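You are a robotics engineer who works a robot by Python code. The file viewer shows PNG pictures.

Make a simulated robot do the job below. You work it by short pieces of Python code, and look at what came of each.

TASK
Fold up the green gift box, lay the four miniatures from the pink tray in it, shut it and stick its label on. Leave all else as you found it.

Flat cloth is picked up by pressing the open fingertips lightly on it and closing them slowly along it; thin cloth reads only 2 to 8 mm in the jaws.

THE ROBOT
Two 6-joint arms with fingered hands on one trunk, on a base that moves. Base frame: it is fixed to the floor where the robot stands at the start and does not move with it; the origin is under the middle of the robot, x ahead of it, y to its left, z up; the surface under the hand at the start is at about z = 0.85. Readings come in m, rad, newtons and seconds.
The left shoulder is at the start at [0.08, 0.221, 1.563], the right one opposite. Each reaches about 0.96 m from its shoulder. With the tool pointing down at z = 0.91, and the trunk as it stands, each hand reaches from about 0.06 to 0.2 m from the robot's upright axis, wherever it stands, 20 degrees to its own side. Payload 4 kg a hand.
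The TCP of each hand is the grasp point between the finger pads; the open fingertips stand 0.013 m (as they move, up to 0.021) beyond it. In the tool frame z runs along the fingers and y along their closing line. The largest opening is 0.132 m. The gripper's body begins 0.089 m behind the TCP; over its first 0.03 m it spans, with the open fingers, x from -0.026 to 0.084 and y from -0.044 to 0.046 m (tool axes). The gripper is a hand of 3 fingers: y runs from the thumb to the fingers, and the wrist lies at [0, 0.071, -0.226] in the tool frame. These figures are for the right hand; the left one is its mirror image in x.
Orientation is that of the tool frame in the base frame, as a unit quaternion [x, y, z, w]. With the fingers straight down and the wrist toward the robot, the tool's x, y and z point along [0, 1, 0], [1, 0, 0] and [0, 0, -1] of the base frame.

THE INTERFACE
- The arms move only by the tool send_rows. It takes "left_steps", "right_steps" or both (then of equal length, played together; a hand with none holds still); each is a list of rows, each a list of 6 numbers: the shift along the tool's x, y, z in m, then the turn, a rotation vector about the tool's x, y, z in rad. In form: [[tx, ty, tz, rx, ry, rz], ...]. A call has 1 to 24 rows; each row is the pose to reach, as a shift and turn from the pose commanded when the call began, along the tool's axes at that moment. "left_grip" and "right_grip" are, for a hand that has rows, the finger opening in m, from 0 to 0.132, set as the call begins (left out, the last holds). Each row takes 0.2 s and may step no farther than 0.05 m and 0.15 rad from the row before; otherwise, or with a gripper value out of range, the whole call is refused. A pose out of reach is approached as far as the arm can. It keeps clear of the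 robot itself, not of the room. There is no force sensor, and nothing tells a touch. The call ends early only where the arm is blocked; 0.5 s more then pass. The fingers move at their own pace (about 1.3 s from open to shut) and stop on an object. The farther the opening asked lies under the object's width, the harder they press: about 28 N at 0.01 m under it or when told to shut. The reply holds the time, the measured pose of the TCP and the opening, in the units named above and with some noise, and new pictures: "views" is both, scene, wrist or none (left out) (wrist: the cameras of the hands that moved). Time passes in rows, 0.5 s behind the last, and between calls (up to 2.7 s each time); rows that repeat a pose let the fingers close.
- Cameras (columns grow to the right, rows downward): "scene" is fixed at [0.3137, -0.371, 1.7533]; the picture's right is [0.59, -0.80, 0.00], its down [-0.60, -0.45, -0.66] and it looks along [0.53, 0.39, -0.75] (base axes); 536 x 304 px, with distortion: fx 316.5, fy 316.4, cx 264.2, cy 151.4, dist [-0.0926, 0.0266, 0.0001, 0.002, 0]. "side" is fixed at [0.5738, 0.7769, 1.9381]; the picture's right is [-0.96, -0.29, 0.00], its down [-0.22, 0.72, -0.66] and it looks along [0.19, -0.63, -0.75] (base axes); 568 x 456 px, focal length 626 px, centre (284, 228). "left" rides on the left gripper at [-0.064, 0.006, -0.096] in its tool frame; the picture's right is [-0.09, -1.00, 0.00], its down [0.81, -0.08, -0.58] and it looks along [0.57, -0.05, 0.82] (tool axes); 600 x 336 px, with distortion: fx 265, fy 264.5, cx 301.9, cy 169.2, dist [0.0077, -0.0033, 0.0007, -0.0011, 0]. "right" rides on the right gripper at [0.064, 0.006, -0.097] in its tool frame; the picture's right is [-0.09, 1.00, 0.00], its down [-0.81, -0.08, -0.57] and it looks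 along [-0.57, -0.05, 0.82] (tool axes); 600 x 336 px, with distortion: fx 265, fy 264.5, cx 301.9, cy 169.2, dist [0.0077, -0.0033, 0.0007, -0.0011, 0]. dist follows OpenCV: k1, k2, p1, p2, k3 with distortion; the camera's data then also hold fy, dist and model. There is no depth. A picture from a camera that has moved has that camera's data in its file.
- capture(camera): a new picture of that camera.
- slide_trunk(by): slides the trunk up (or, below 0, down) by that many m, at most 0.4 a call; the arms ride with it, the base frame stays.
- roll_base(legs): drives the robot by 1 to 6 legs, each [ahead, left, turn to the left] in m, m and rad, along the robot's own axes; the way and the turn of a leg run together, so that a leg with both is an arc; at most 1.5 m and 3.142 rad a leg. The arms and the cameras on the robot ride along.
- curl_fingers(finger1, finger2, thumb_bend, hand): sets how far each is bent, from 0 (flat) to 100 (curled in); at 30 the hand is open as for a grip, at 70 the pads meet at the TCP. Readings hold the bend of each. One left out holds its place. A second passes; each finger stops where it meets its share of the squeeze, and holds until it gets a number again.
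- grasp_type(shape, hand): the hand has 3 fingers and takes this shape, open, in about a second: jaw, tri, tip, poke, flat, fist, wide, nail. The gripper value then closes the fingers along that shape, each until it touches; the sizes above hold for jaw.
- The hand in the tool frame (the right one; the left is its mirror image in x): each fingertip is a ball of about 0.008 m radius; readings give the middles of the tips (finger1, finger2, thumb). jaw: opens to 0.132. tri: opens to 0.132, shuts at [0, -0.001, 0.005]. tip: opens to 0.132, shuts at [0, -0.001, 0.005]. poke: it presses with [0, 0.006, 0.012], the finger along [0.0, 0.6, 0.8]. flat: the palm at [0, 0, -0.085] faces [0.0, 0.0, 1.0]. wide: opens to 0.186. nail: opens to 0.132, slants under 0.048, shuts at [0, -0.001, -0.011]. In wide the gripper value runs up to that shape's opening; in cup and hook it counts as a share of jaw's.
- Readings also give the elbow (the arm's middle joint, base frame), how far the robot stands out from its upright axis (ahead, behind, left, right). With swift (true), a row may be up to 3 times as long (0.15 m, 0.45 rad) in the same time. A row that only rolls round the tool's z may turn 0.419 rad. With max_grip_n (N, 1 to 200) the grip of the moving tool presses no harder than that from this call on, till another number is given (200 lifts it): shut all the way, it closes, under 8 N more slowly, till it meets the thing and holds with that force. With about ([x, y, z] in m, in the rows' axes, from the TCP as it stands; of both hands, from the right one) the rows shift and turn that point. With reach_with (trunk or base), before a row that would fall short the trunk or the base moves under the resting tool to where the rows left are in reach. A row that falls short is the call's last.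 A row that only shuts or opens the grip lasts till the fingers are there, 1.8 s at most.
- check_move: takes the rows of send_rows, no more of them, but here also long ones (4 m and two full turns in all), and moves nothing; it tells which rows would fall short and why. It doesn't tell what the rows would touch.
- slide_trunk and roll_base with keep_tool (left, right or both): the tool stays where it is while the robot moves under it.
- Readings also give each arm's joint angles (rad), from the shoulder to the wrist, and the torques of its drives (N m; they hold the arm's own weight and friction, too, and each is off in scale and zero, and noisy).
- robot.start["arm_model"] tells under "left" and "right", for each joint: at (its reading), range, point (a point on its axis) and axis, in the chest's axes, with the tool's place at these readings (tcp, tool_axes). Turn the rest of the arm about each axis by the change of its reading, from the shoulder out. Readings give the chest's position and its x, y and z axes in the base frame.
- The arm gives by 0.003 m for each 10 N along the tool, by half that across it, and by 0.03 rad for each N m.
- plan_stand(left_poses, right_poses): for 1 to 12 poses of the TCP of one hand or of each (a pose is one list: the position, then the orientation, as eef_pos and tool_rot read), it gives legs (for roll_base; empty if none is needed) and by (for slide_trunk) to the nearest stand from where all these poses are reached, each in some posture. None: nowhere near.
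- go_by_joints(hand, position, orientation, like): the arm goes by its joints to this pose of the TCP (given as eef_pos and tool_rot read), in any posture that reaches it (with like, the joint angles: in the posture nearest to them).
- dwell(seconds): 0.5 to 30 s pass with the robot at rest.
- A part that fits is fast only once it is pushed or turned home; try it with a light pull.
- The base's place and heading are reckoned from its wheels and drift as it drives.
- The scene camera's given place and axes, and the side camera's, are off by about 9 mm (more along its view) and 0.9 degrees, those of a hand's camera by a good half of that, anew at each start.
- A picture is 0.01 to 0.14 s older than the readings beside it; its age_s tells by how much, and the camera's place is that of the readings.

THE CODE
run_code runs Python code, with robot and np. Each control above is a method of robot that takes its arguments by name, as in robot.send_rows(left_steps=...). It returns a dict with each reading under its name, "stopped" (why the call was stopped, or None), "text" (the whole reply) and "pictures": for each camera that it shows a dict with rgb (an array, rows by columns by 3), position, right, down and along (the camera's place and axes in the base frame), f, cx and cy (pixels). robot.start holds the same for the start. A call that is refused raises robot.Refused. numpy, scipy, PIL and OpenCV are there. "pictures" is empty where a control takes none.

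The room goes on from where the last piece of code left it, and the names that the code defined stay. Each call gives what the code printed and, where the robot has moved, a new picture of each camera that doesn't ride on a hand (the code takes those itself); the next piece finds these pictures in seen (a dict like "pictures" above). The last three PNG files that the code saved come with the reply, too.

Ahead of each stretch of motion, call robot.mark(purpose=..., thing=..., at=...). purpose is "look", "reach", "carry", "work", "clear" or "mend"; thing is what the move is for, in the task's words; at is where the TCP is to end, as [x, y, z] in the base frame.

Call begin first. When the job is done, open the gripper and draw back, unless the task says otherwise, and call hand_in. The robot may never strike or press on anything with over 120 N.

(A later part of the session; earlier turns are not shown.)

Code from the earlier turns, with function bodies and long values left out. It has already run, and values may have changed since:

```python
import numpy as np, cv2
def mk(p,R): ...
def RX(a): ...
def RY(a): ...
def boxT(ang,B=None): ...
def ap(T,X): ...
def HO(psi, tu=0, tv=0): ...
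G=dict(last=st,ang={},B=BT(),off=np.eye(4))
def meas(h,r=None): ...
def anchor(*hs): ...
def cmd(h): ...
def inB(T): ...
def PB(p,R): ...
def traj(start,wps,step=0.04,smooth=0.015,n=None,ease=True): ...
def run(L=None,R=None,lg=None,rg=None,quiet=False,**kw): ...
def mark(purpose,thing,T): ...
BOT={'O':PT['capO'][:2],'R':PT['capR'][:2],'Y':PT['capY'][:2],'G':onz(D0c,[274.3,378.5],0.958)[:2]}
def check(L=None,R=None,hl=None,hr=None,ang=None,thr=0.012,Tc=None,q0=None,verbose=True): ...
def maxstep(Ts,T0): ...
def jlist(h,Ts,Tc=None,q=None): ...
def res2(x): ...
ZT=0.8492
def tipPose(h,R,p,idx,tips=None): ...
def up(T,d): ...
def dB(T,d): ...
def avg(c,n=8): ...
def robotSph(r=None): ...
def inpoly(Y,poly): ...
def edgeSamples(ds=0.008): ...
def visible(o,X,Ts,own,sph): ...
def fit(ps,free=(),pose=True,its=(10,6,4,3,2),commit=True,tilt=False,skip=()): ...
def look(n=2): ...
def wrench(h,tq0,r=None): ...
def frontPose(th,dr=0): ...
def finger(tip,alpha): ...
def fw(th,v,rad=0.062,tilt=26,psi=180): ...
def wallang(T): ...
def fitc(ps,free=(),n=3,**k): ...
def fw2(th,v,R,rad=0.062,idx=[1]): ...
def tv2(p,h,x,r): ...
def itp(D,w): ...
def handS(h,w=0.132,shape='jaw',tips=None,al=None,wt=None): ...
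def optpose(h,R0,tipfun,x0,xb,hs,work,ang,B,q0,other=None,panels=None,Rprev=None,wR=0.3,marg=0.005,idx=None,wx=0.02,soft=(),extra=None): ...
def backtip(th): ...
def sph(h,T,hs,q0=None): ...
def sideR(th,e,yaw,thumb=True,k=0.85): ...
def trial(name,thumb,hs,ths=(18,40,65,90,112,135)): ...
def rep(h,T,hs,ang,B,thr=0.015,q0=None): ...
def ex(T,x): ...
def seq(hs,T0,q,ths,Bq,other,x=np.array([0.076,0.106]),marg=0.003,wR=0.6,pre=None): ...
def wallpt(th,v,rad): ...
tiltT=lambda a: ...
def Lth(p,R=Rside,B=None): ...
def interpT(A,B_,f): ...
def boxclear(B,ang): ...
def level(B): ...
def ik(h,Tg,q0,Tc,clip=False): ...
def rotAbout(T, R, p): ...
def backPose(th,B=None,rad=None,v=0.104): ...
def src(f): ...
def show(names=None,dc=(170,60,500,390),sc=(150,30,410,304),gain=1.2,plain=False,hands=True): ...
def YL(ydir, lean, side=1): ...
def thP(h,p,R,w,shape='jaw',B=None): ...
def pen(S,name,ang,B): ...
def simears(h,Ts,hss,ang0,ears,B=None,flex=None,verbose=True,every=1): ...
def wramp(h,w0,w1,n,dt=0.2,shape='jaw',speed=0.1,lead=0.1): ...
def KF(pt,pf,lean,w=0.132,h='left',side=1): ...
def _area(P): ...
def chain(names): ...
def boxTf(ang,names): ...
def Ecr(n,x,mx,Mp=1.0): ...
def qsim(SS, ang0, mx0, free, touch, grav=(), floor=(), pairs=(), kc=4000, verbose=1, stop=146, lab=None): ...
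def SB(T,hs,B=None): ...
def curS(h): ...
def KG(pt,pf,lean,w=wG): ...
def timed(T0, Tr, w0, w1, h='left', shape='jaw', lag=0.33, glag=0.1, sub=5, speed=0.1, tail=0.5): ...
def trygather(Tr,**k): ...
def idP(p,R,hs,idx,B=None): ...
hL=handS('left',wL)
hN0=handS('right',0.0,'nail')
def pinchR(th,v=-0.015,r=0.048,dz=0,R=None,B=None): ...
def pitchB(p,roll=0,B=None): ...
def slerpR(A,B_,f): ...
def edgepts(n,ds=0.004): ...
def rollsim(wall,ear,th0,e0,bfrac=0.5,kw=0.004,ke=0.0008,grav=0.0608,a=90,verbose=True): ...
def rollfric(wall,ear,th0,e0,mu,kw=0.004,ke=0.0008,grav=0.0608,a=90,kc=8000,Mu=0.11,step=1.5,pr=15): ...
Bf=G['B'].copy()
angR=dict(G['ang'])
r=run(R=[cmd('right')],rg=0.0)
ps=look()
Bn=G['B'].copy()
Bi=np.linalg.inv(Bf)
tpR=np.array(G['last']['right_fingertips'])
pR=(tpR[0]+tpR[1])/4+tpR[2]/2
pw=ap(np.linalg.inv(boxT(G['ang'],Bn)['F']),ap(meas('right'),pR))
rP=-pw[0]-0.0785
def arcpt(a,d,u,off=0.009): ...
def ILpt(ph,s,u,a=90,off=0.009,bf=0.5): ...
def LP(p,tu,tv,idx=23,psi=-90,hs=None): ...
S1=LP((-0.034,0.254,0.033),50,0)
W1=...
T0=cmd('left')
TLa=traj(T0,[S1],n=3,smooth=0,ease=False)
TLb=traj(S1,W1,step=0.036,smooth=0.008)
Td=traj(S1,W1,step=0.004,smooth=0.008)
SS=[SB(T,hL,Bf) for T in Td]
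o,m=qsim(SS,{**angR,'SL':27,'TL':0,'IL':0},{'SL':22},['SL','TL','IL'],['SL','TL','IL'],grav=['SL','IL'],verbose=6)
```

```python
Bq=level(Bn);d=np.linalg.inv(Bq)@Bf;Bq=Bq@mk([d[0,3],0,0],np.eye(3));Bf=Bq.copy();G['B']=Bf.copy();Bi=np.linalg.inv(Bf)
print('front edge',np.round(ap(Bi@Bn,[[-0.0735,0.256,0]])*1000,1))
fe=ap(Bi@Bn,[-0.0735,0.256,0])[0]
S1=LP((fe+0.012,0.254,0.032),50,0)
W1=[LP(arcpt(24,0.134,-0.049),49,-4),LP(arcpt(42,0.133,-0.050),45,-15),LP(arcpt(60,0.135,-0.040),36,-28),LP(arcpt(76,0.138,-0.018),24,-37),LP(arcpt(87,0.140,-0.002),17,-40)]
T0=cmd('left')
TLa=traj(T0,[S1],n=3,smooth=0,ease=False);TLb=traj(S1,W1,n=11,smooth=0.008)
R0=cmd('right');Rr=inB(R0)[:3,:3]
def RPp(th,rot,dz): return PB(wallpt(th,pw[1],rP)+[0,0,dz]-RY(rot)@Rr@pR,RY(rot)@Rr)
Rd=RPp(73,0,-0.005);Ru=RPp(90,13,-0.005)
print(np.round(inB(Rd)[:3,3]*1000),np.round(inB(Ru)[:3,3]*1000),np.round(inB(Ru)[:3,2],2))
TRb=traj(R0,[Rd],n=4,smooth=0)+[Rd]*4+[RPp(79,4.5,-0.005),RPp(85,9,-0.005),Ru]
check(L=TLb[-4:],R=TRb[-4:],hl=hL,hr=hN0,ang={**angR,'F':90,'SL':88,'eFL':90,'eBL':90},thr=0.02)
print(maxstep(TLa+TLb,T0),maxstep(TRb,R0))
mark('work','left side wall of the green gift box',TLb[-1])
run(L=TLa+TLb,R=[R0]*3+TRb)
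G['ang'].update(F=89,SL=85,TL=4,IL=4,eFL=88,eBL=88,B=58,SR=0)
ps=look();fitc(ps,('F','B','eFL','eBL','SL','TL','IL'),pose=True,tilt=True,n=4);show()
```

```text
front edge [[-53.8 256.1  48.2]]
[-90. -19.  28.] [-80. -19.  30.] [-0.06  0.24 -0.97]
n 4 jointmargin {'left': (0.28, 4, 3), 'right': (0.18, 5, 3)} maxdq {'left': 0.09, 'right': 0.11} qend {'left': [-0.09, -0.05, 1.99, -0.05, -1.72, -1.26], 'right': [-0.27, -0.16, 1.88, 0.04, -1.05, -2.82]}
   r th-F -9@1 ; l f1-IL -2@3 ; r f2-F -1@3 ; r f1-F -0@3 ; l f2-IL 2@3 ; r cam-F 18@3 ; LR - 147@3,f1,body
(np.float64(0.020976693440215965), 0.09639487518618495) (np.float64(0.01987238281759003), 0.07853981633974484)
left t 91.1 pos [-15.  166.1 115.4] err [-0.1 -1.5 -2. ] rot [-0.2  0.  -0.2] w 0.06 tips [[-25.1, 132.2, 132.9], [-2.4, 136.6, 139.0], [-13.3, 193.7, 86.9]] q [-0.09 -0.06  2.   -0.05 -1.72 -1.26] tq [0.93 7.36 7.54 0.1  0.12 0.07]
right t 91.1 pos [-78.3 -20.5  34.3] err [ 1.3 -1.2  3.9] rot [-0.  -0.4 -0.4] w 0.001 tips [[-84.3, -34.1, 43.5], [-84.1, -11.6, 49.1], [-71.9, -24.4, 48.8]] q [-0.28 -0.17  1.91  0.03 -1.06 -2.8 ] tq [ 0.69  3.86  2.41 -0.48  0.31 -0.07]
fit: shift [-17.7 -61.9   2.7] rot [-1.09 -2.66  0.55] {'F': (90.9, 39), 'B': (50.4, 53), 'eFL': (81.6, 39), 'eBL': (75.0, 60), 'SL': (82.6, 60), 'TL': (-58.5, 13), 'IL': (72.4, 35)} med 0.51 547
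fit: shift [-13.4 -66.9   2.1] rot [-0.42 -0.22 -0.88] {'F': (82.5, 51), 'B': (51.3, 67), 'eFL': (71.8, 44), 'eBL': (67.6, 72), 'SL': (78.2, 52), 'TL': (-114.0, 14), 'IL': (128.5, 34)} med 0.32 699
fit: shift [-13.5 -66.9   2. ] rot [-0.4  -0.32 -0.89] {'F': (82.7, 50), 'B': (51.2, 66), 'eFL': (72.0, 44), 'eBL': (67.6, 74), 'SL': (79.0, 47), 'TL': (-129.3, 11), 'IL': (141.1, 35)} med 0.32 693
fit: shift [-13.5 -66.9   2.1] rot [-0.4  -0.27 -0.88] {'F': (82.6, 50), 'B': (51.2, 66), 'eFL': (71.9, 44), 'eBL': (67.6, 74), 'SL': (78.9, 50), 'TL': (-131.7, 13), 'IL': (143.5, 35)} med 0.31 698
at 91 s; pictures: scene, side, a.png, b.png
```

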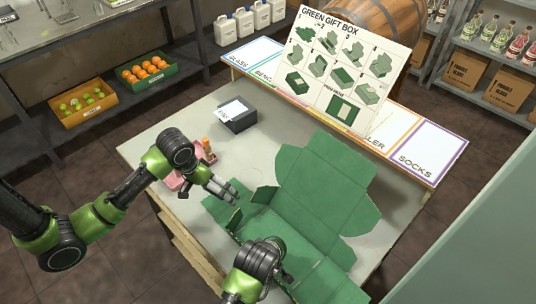

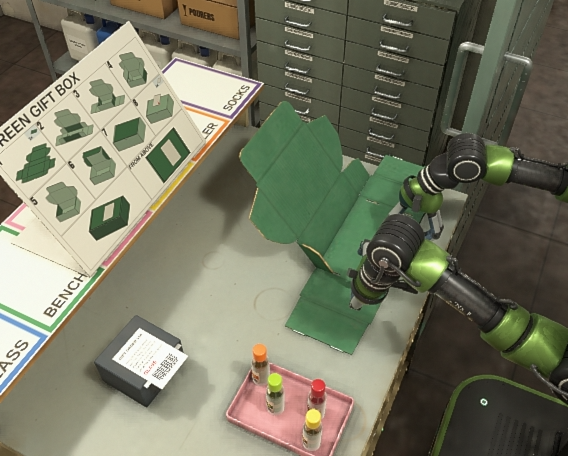

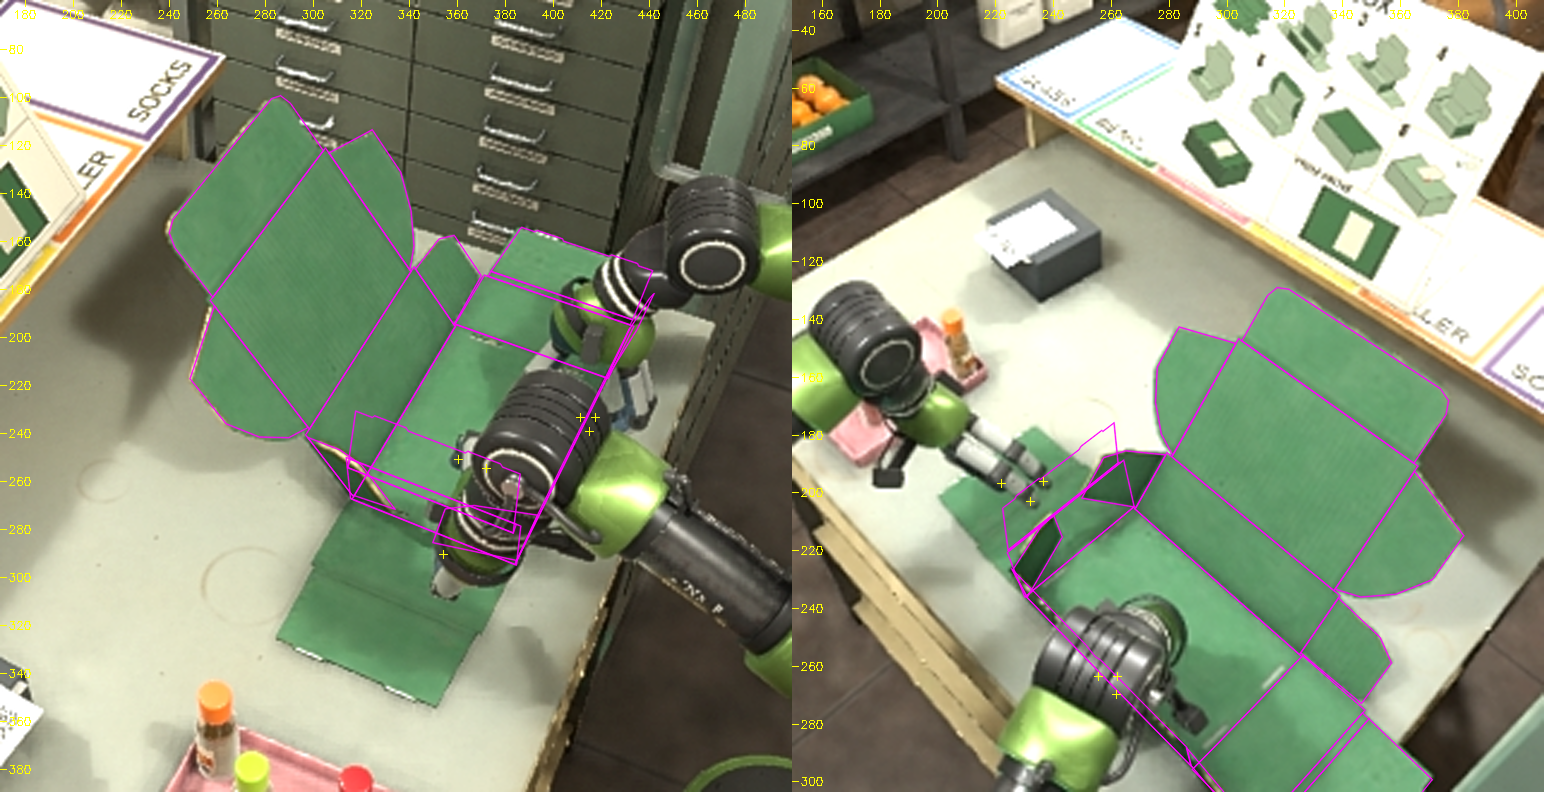

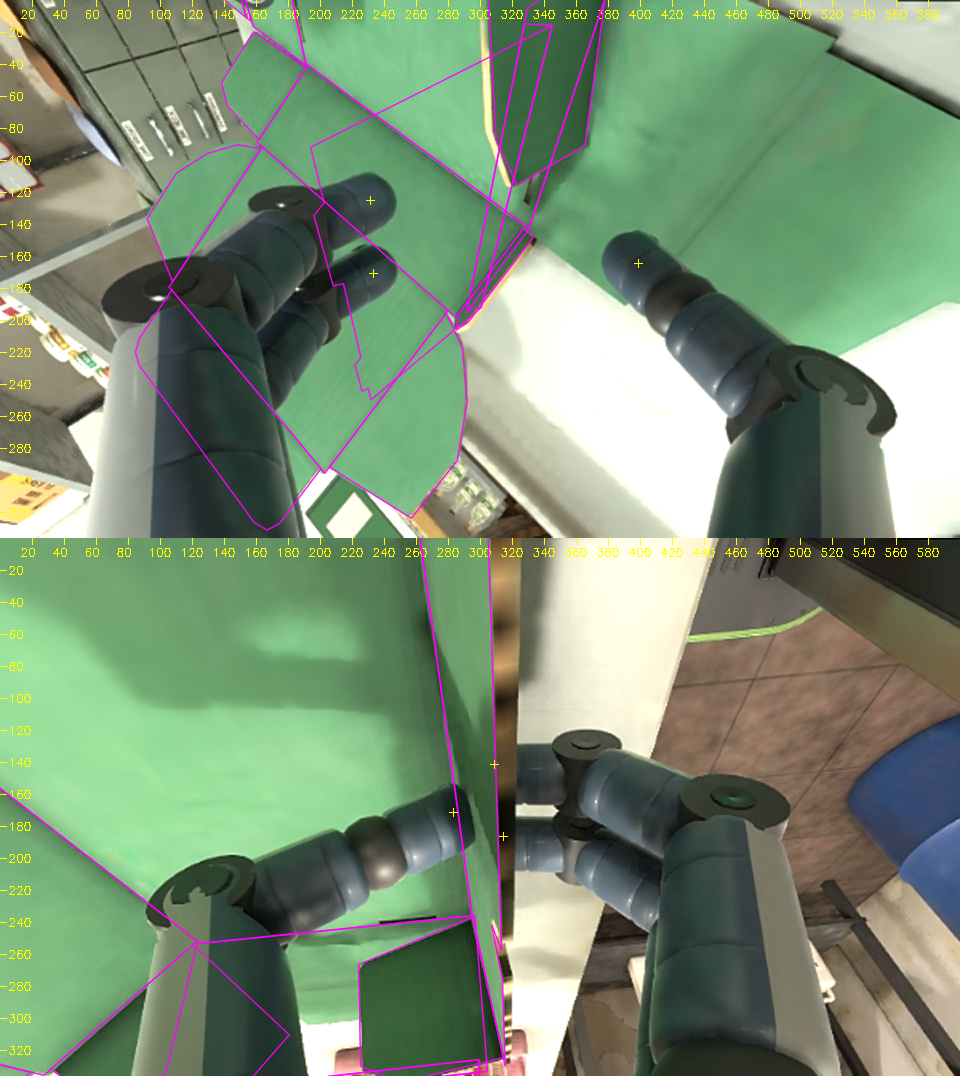

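```python
G['ang'].update(SL=2,TL=0,IL=0,F=83)
fitc(ps,('F','B','eFL','eBL','SL','lid','SR'),pose=True,tilt=True,n=4);show()
```

```text
fit: shift [-13.3 -66.7   2.1] rot [-0.14 -0.25 -0.86] {'F': (82.5, 50), 'B': (52.7, 93), 'eFL': (71.8, 72), 'eBL': (67.1, 105), 'SL': (0.0, 34), 'lid': (-2.4, 0), 'SR': (1.0, 29)} med 0.3 781
fit: shift [-13.4 -66.7   2.1] rot [-0.12 -0.25 -0.86] {'F': (82.5, 50), 'B': (52.7, 93), 'eFL': (71.8, 73), 'eBL': (67.0, 105), 'SL': (0.0, 34), 'lid': (-2.4, 0), 'SR': (1.0, 29)} med 0.3 783
fit: shift [-13.4 -66.7   2.1] rot [-0.13 -0.26 -0.86] {'F': (82.5, 50), 'B': (52.6, 93), 'eFL': (71.8, 72), 'eBL': (67.1, 105), 'SL': (0.0, 34), 'lid': (-2.3, 0), 'SR': (1.0, 29)} med 0.31 782
fit: shift [-13.4 -66.7   2.1] rot [-0.14 -0.24 -0.86] {'F': (82.5, 50), 'B': (52.7, 93), 'eFL': (71.7, 72), 'eBL': (67.1, 105), 'SL': (0.1, 34), 'lid': (-2.5, 0), 'SR': (1.0, 29)} med 0.3 782
at 91 s; pictures: a.png, b.png
```

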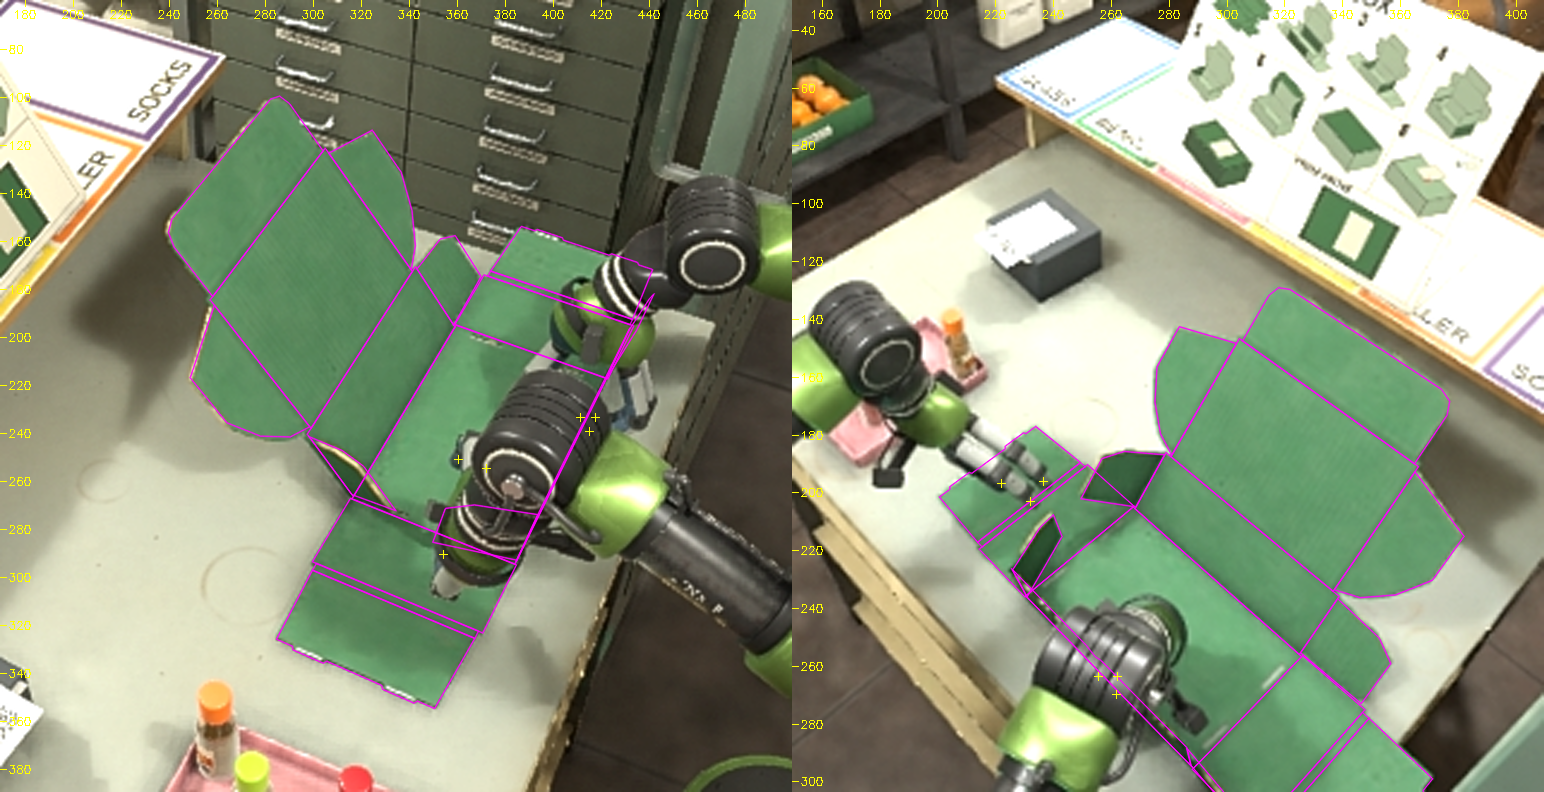

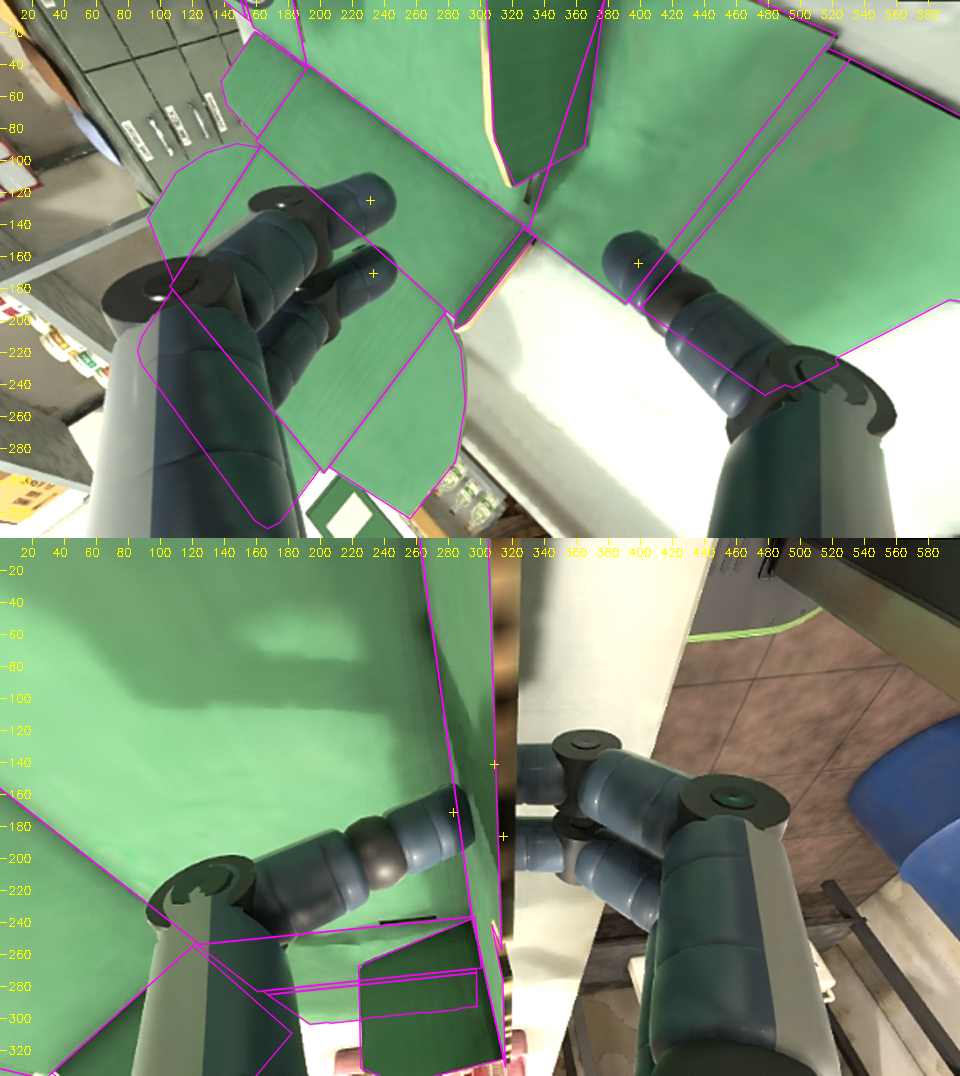

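```python
G['B']=level(G['B']);Bf=G['B'].copy();Bi=np.linalg.inv(Bf);angR=dict(G['ang']);angR.update(SL=0,SR=0,lid=0,B=51)
print({k:np.round(ap(Bi,np.r_[v,ZT])[:2],3) for k,v in BOT.items()})
anchor('left')
Bt=pitchB(16)
H0=LP((-0.100,0.258,0.0125),14,-45,idx=35);H1=LP((-0.040,0.258,0.0125),14,-45,idx=35)
for T in(H0,H1): rep('left',T,hL,{**angR,'F':67},Bt,thr=0.025)
T0=cmd('left');Hm=LP((-0.085,0.245,0.060),15,-44,idx=35)
TLa=traj(T0,[Hm,H0],step=0.04,smooth=0.012);print(len(TLa))
check(L=TLa,hl=hL,hr=hN0,ang=angR,thr=0.025)
Rm=meas('right');pp=ap(Rm,pR);pl=ap(Bi,pp);print(np.round(pl*1000,1),np.round(ap(np.linalg.inv(boxT(G['ang'],Bf)['F']),pp)*1000,1))
RT=Rm.copy();RT[:3,3]+=ap(Bt,wallpt(67,pl[1],0.047))-pp;print(np.round((RT-Rm)[:3,3]*1000,1))
rep('right',RT,hN0,{**angR,'F':67},Bt);print(boxclear(Bt,angR))
```

```text
{'O': array([0.058, 0.407]), 'R': array([-0.063,  0.423]), 'Y': array([-0.08 ,  0.475]), 'G': array([0.007, 0.446])}
  q [ 0.18 -0.19  1.89  0.11 -1.54 -1.6 ] m 0.47 e 0.0 th-table 4; f2-SL 19; f2-TL 21; f2-IL 21;
  q [ 0.15 -0.03  1.74  0.1  -1.53 -1.57] m 0.47 e 0.0 th-IL 0; th-table 4; f1-TL 15; f1-SL 15; body-botR 45;
5
n 5 jointmargin {'left': (0.31, 4, 0), 'right': (0.19, 5, 4)} maxdq {'left': 0.11, 'right': 0.0} qend {'left': [0.18, -0.19, 1.89, 0.11, -1.54, -1.6], 'right': [-0.27, -0.16, 1.88, 0.04, -1.05, -2.82]}
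   r th-F -4@0 ; r f1-F 3@0 ; r f2-F 3@0 ; l th-table 5@4 ; r cam-F 19@0 ; l th-IL 20@4 ; r cam-eFR 23@0 ; LR - 157@0,f1,body
[-85.7 -22.5  46.8] [-124.9  -22.5   -1.2]
[ 7.7 -1.4 44.1]
  q [-0.26 -0.13  1.99  0.04 -1.19 -2.81] m 0.19 e 0.0 th-F -1;
{'table': 1, 'door': 24}
at 91 s; pictures: none, as the robot has not moved
```

```python
Bt=pitchB(18);RT=Rm.copy();RT[:3,3]+=ap(Bt,wallpt(65,pl[1],0.047))-pp
H0=LP((-0.104,0.260,0.013),14,-45,idx=35);Hm=LP((-0.088,0.246,0.060),15,-44,idx=35)
TLa=traj(T0,[Hm,H0],n=6,smooth=0.012);R0=cmd('right')
TRa=[R0]*2+traj(R0,[RT],n=4,smooth=0)
mark('mend','left side wing of the green gift box',H0)
run(L=TLa,R=TRa)
G['B']=Bt.copy();G['ang'].update(angR);G['ang'].update(F=65)
ps=look();fitc(ps,('F','B','eFL','eBL','SL','SR'),pose=True,tilt=True,n=4);show()
```

```text
left t 92.8 pos [-105.1  236.9   44.2] err [-0.2  1.8  0.9] rot [ 0.2 -0.  -0.2] w 0.06 tips [[-115.7, 205.0, 64.8], [-92.6, 209.0, 69.7], [-103.6, 262.2, 13.5]] q [ 0.2  -0.21  1.92  0.11 -1.54 -1.62] tq [0.15 3.9  8.02 0.1  0.17 0.17]
right t 92.8 pos [-76.4 -18.1  84.8] err [1.1 1.1 1.2] rot [ 0.2  0.  -0.1] w 0.0001 tips [[-81.4, -32.1, 94.0], [-82.8, -9.7, 99.6], [-69.2, -21.3, 97.4]] q [-0.26 -0.13  2.02  0.04 -1.21 -2.81] tq [ 0.39  7.11  7.28  0.01  0.34 -0.06]
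fit: shift [ -8.4 -66.7  25.6] rot [-0.13 17.46  0.06] {'F': (66.1, 132), 'B': (51.5, 75), 'eFL': (71.1, 100), 'eBL': (64.9, 96), 'SL': (1.5, 34), 'SR': (1.0, 21)} med 0.32 832
fit: shift [ -8.4 -66.7  25.6] rot [-0.09 17.45  0.12] {'F': (66.2, 132), 'B': (51.5, 76), 'eFL': (71.1, 100), 'eBL': (64.9, 96), 'SL': (1.5, 34), 'SR': (1.1, 21)} med 0.32 834
fit: shift [ -8.4 -66.8  25.6] rot [-0.1  17.45  0.13] {'F': (66.3, 133), 'B': (51.5, 76), 'eFL': (71.1, 100), 'eBL': (64.9, 96), 'SL': (1.5, 34), 'SR': (1.1, 21)} med 0.32 835
fit: shift [ -8.3 -66.8  25.6] rot [-0.08 17.48  0.14] {'F': (66.3, 133), 'B': (51.6, 76), 'eFL': (71.0, 100), 'eBL': (64.7, 95), 'SL': (1.5, 34), 'SR': (1.1, 21)} med 0.32 835
at 93 s; pictures: scene, side, a.png, b.png
```

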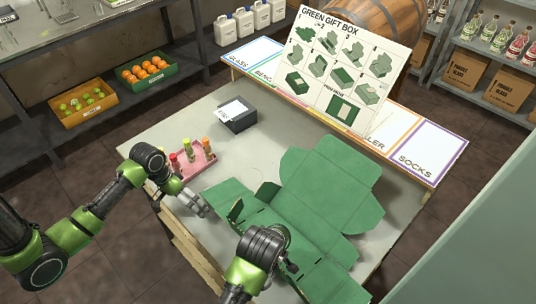

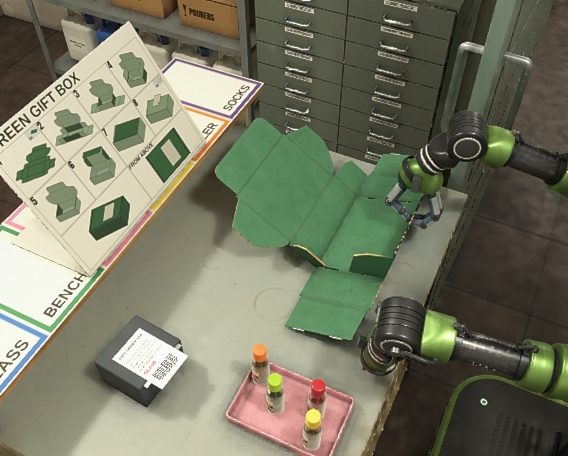

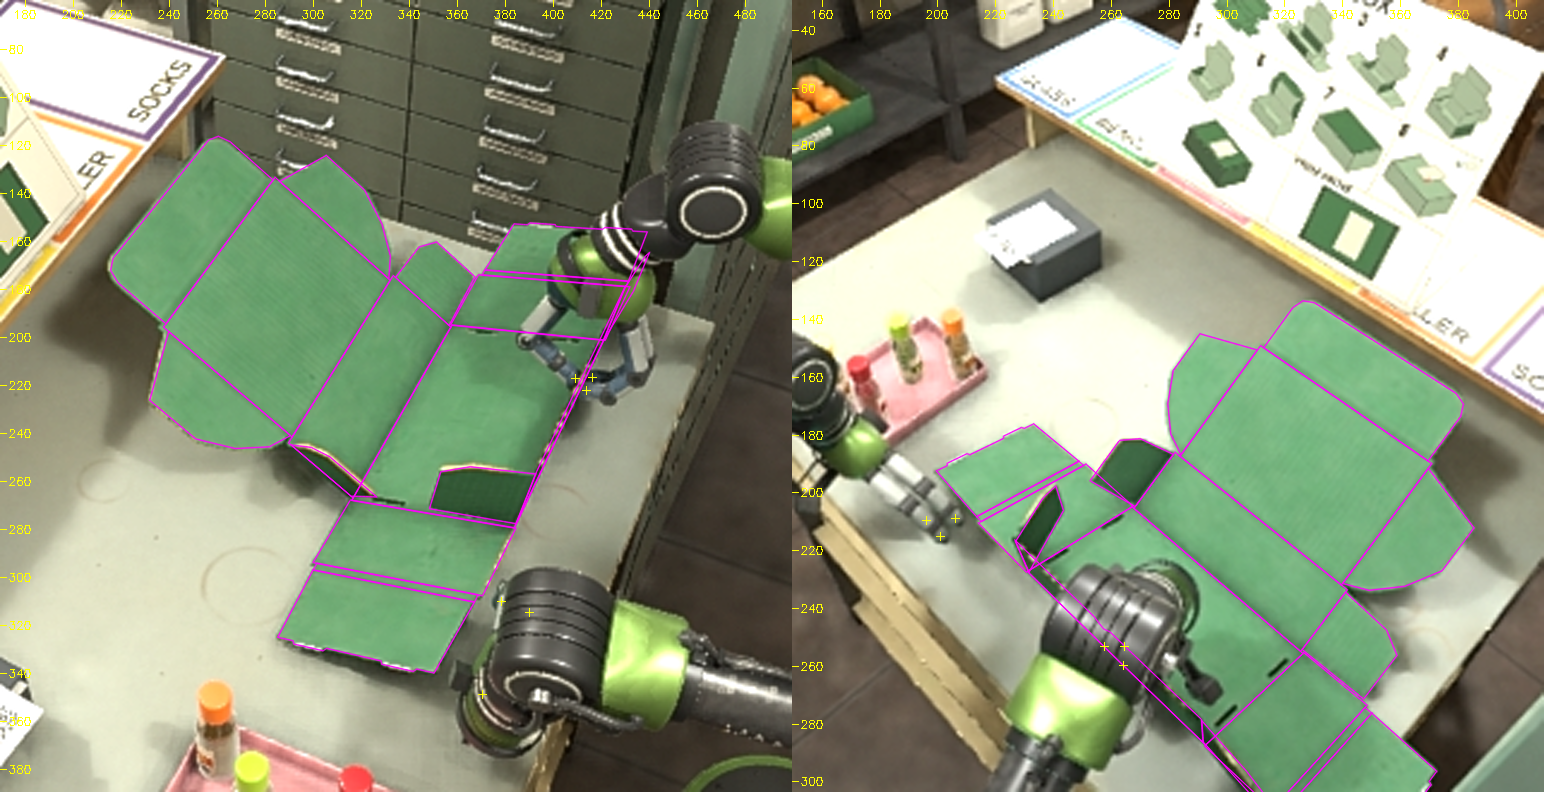

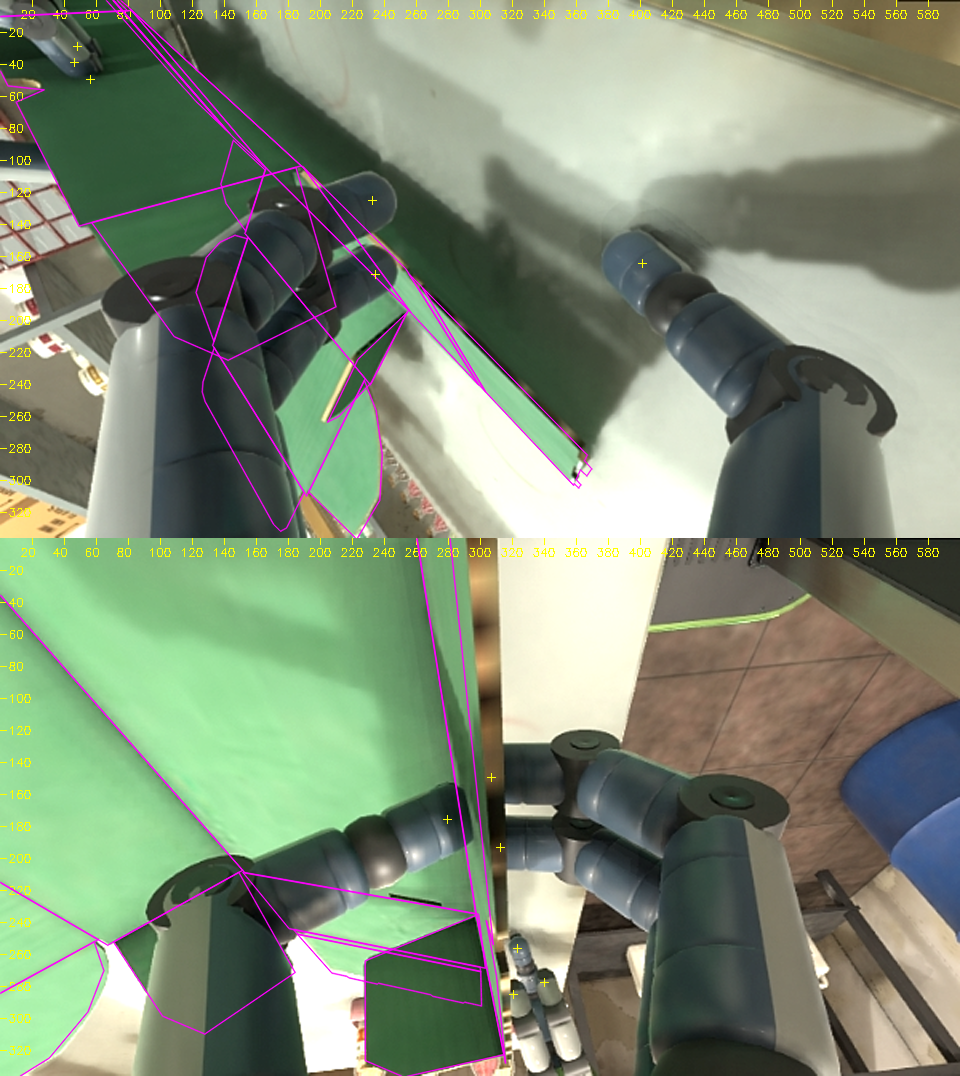

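```python
Bn=G['B'].copy();Bq=level(Bn);d=np.linalg.inv(Bq)@Bf;Bf=Bq@mk([d[0,3],0,0],np.eye(3));Bi=np.linalg.inv(Bf);angT=dict(G['ang']);G['B']=Bf.copy()
anchor('left','right')
print('front edge',np.round(ap(Bi@Bn,[[-0.0735,0.26,0]])*1000,1))
H1=LP((-0.040,0.259,0.0135),14,-45,idx=35)
T0=cmd('left')
for f in(0.3,0.6,1): rep('left',interpT(T0,H1,f),hL,angT,Bn,thr=0.02)
Wt=[LP(arcpt(a,0.135,u),14,tv,idx=35) for a,u,tv in[(18,-0.038,-45),(36,-0.034,-45),(54,-0.030,-44),(72,-0.028,-42),(88,-0.028,-40)]]
Lo=[LP((-0.025,0.15,0.185),14,-42),LP((-0.018,0.235,0.165),14,-44),LP((-0.012,0.272,0.120),14,-45)]
TLa=traj(T0,[H1],n=3,smooth=0,ease=False);TLb=traj(H1,Wt,n=9,smooth=0.006);TLc=traj(Wt[-1],Lo,n=7,smooth=0.015)
print(maxstep(TLa+TLb+TLc,T0))
Td=traj(H1,Wt,step=0.004,smooth=0.006)+traj(Wt[-1],Lo,step=0.004,smooth=0.015)
SS=[SB(T,hL,Bf) for T in Td]
o,m=qsim(SS,{**angR,'SL':12,'TL':0,'IL':0},{'SL':10},['SL','TL','IL'],['SL','TL','IL'],grav=['SL','IL'],verbose=8)
R0=cmd('right');Rr=inB(R0)[:3,:3];pwv=ap(np.linalg.inv(boxT(angT,Bn)['F']),ap(R0,pR));print(np.round(pwv*1000,1));pw=pwv;rP=-pw[0]-0.0785
Rd=RPp(83,0,-0.005)
check(L=Td,R=[Rd],hl=hL,hr=hN0,ang=[{**a,'F':83,'eFL':max(72,a['SL']),'eBL':max(64,a['SL'])} for a in o],thr=0.03)
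```

```text
front edge [[-65.1 260.   47.4]]
  q [ 0.18 -0.15  1.87  0.1  -1.54 -1.6 ] m 0.46 e 0.0 th-table 6; f2-IL 9; f2-TL 9; f2-SL 10;
  q [ 0.16 -0.11  1.82  0.1  -1.54 -1.58] m 0.46 e 0.0 f1-SL 5; th-table 6; f1-TL 7; f1-IL 8;
  q [ 0.15 -0.05  1.76  0.1  -1.54 -1.55] m 0.47 e 0.0001 th-table 5; f1-TL 8; f1-SL 9; th-IL 9; body-botR 46;
(np.float64(0.03578940750976267), 0.021225108371408886)
0 SL 9 TL 4 IL 4 | IL:s30(-48,290,-10) 0.9N
8 SL 7 TL 3 IL 3 | 
16 SL 7 TL 3 IL 3 | 
24 SL 7 TL 3 IL 3 | 
32 SL 7 TL 3 IL 3 | 
40 SL 7 TL 3 IL 3 | 
48 SL 7 TL 3 IL 3 | 
56 SL 7 TL 3 IL 3 | 
64 SL 7 TL 3 IL 3 | 
72 SL 7 TL 3 IL 3 | 
80 SL 7 TL 3 IL 3 | 
88 SL 7 TL 3 IL 3 | 
96 SL 7 TL 3 IL 3 | 
103 SL 7 TL 3 IL 3 | 
[-126.1  -20.    -0.8]
n 104 jointmargin {'left': (0.11, 4, 53), 'right': (0.19, 5, 0)} maxdq {'left': 0.01, 'right': 0.0} qend {'left': [0.31, 0.05, 1.8, 0.12, -1.69, -1.69], 'right': [-0.27, -0.16, 1.88, 0.04, -1.05, -2.81]}
   r th-F -1@0 ; l th-IL -0@5 ; r f2-F 0@0 ; r f1-F 0@0 ; l th-table 8@0 ; r cam-F 19@0 ; r cam-eFR 23@0 ; l body-botR 25@103 ; l th-botR 25@103 ; LR - 87@48,f1,body
at 93 s; pictures: none, as the robot has not moved
```

```python
o,m=qsim(SS[:10],{**angR,'SL':12,'TL':0,'IL':0},{'SL':10},['SL','TL','IL'],['SL','TL','IL'],grav=['SL','IL'],verbose=1)
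print([np.round(s[35,:3]*1000).tolist() for s in SS[:10]])
print(np.round(SS[0][24:36,:3]*1000))
```

```text
0 SL 9 TL 4 IL 4 | IL:s30(-48,290,-10) 0.9N
1 SL 9 TL 5 IL 5 | IL:s30(-47,290,-10) 1.0N
2 SL 10 TL 6 IL 5 | IL:s31(-45,281,-10) 1.1N
3 SL 12 TL 6 IL 5 | IL:s31(-44,281,-10) 1.1N
4 SL 13 TL 6 IL 5 | IL:s31(-44,280,-10) 1.1N
5 SL 14 TL 6 IL 5 | IL:s31(-44,280,-10) 1.1N
6 SL 7 TL 3 IL 3 | 
7 SL 7 TL 3 IL 3 | 
8 SL 7 TL 3 IL 3 | 
9 SL 7 TL 3 IL 3 | 
[[-40.0, 258.0, 16.0], [-39.0, 257.0, 19.0], [-39.0, 256.0, 23.0], [-39.0, 255.0, 27.0], [-38.0, 254.0, 31.0], [-38.0, 253.0, 34.0], [-38.0, 251.0, 38.0], [-37.0, 250.0, 42.0], [-37.0, 248.0, 45.0], [-37.0, 247.0, 49.0]]
[[-62. 311.  89.]
 [-59. 309.  76.]
 [-57. 308.  63.]
 [-54. 307.  49.]
 [-52. 305.  36.]
 [-50. 297.  33.]
 [-48. 289.  29.]
 [-46. 280.  26.]
 [-44. 275.  23.]
 [-43. 269.  21.]
 [-41. 264.  18.]
 [-40. 258.  16.]]
at 93 s; pictures: none, as the robot has not moved
```

```python
s=src(qsim).replace('range(6)','range(25)').replace('(v-3,v+3)','(v-0.8,v+0.8)').replace('dx<2.9','dx<0.75')
exec(s)
o,m=qsim(SS,{**angR,'SL':12,'TL':0,'IL':0},{'SL':10},['SL','TL','IL'],['SL','TL','IL'],grav=['SL','IL'],verbose=6)
check(L=Td,R=[Rd],hl=hL,hr=hN0,ang=[{**a,'F':83,'eFL':max(72,a['SL']),'eBL':max(64,a['SL'])} for a in o],thr=0.03)
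```

```text
0 SL 9 TL 4 IL 4 | IL:s30(-48,290,-10) 0.9N
6 SL 16 TL 6 IL 5 | IL:s31(-43,280,-10) 1.1N
12 SL 26 TL 5 IL 5 | IL:s35(-35,255,-9) 1.3N
18 SL 36 TL 5 IL 5 | IL:s35(-33,255,-9) 1.3N
24 SL 46 TL 5 IL 5 | IL:s35(-31,255,-9) 1.3N
30 SL 56 TL 5 IL 5 | IL:s35(-29,255,-9) 1.3N
36 SL 66 TL 5 IL 5 | IL:s35(-28,256,-9) 1.2N
42 SL 76 TL 5 IL 5 | IL:s35(-28,255,-9) 1.2N
48 SL 84 TL 5 IL 5 | IL:s35(-28,257,-9) 1.2N
54 SL 75 TL 5 IL 4 | IL:s35(-31,260,-9) 0.9N
60 SL 66 TL 4 IL 4 | IL:s35(-34,266,-9) 0.7N
66 SL 58 TL 4 IL 4 | IL:s35(-36,276,-9) 0.4N
72 SL 50 TL 3 IL 3 | IL:s35(-35,286,-9) 0.2N
78 SL 40 TL 3 IL 3 | 
84 SL 40 TL 3 IL 3 | 
90 SL 40 TL 3 IL 3 | 
96 SL 40 TL 3 IL 3 | 
102 SL 40 TL 3 IL 3 | 
103 SL 40 TL 3 IL 3 | 
n 104 jointmargin {'left': (0.11, 4, 53), 'right': (0.19, 5, 0)} maxdq {'left': 0.01, 'right': 0.0} qend {'left': [0.31, 0.05, 1.8, 0.12, -1.69, -1.69], 'right': [-0.27, -0.16, 1.88, 0.04, -1.05, -2.81]}
   r th-F -1@0 ; l th-IL -0@10 ; r f2-F 0@0 ; r f1-F 0@0 ; l th-table 8@0 ; l f1-IL 12@99 ; r cam-F 19@0 ; l f2-IL 20@99 ; r cam-eFR 23@0 ; l body-botR 25@103 ; l th-botR 25@103 ; LR - 87@48,f1,body
at 93 s; pictures: none, as the robot has not moved
```

```python
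Wt=[LP(arcpt(a,0.135,u),tu,tv,idx=35) for a,u,tu,tv in[(18,-0.038,14,-45),(36,-0.034,15,-45),(54,-0.030,17,-44),(72,-0.028,19,-42),(88,-0.028,20,-40)]]
Lo=[LP((-0.025,0.15,0.183),20,-42),LP((-0.018,0.230,0.165),18,-43),LP((-0.012,0.262,0.132),17,-44)]
TLb=traj(H1,Wt,n=9,smooth=0.006);TLc=traj(Wt[-1],Lo,n=7,smooth=0.015)
TRb=[R0]*3+traj(R0,[Rd],n=3,smooth=0,ease=False)
TLb=[interpT(H1,TLb[0],0.5)]+TLb
print(maxstep(TLa+TLb+TLc,T0),np.round(jlist('left',TLa+TLb+TLc)[:,4].min(),2))
mark('work','left side wall of the green gift box',TLc[-1])
run(L=TLa+TLb+TLc,R=TRb)
G['ang'].update(F=83,SL=42,TL=2,IL=2,eFL=72,eBL=65,B=51,SR=0)
ps=look();fitc(ps,('F','B','eFL','eBL','SL','IL'),pose=True,tilt=True,n=3);show()
```

```text
(np.float64(0.03289379003360352), 0.026453336938269126) -1.82
left t 97.5 pos [-24.4 288.6 108. ] err [ 0.5 -1.   0.9] rot [ 0.1 -0.   0.3] w 0.0595 tips [[-34.2, 255.8, 127.7], [-11.5, 260.8, 133.5], [-22.9, 314.3, 77.8]] q [ 0.28  0.    1.9   0.11 -1.69 -1.62] tq [0.93 8.6  7.49 0.09 0.23 0.07]
right t 97.5 pos [-82.9 -15.8  34.3] err [2.6 0.9 3.6] rot [ 0.  -0.7  0. ] w 0.0002 tips [[-88.3, -29.8, 43.4], [-89.3, -7.3, 49.1], [-76.4, -18.5, 47.3]] q [-0.27 -0.17  1.91  0.03 -1.05 -2.81] tq [ 0.3   2.35  1.91 -0.35 -0.45 -0.25]
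fit: shift [ -8.  -67.7   1.1] rot [-0.17 -0.37 -0.95] {'F': (77.9, 90), 'B': (51.2, 91), 'eFL': (72.6, 70), 'eBL': (63.3, 74), 'SL': (36.6, 49), 'IL': (7.6, 44)} med 0.33 764
fit: shift [ -7.9 -67.9   1.2] rot [-0.24 -0.26 -1.02] {'F': (77.6, 90), 'B': (51.3, 95), 'eFL': (72.1, 72), 'eBL': (63.4, 83), 'SL': (33.4, 52), 'IL': (9.2, 54)} med 0.33 792
fit: shift [ -7.7 -68.    1.1] rot [-0.32 -0.09 -1.1 ] {'F': (77.3, 90), 'B': (51.5, 94), 'eFL': (71.6, 77), 'eBL': (63.7, 79), 'SL': (34.3, 67), 'IL': (1.2, 73)} med 0.31 826
at 97 s; pictures: scene, side, a.png, b.png
```

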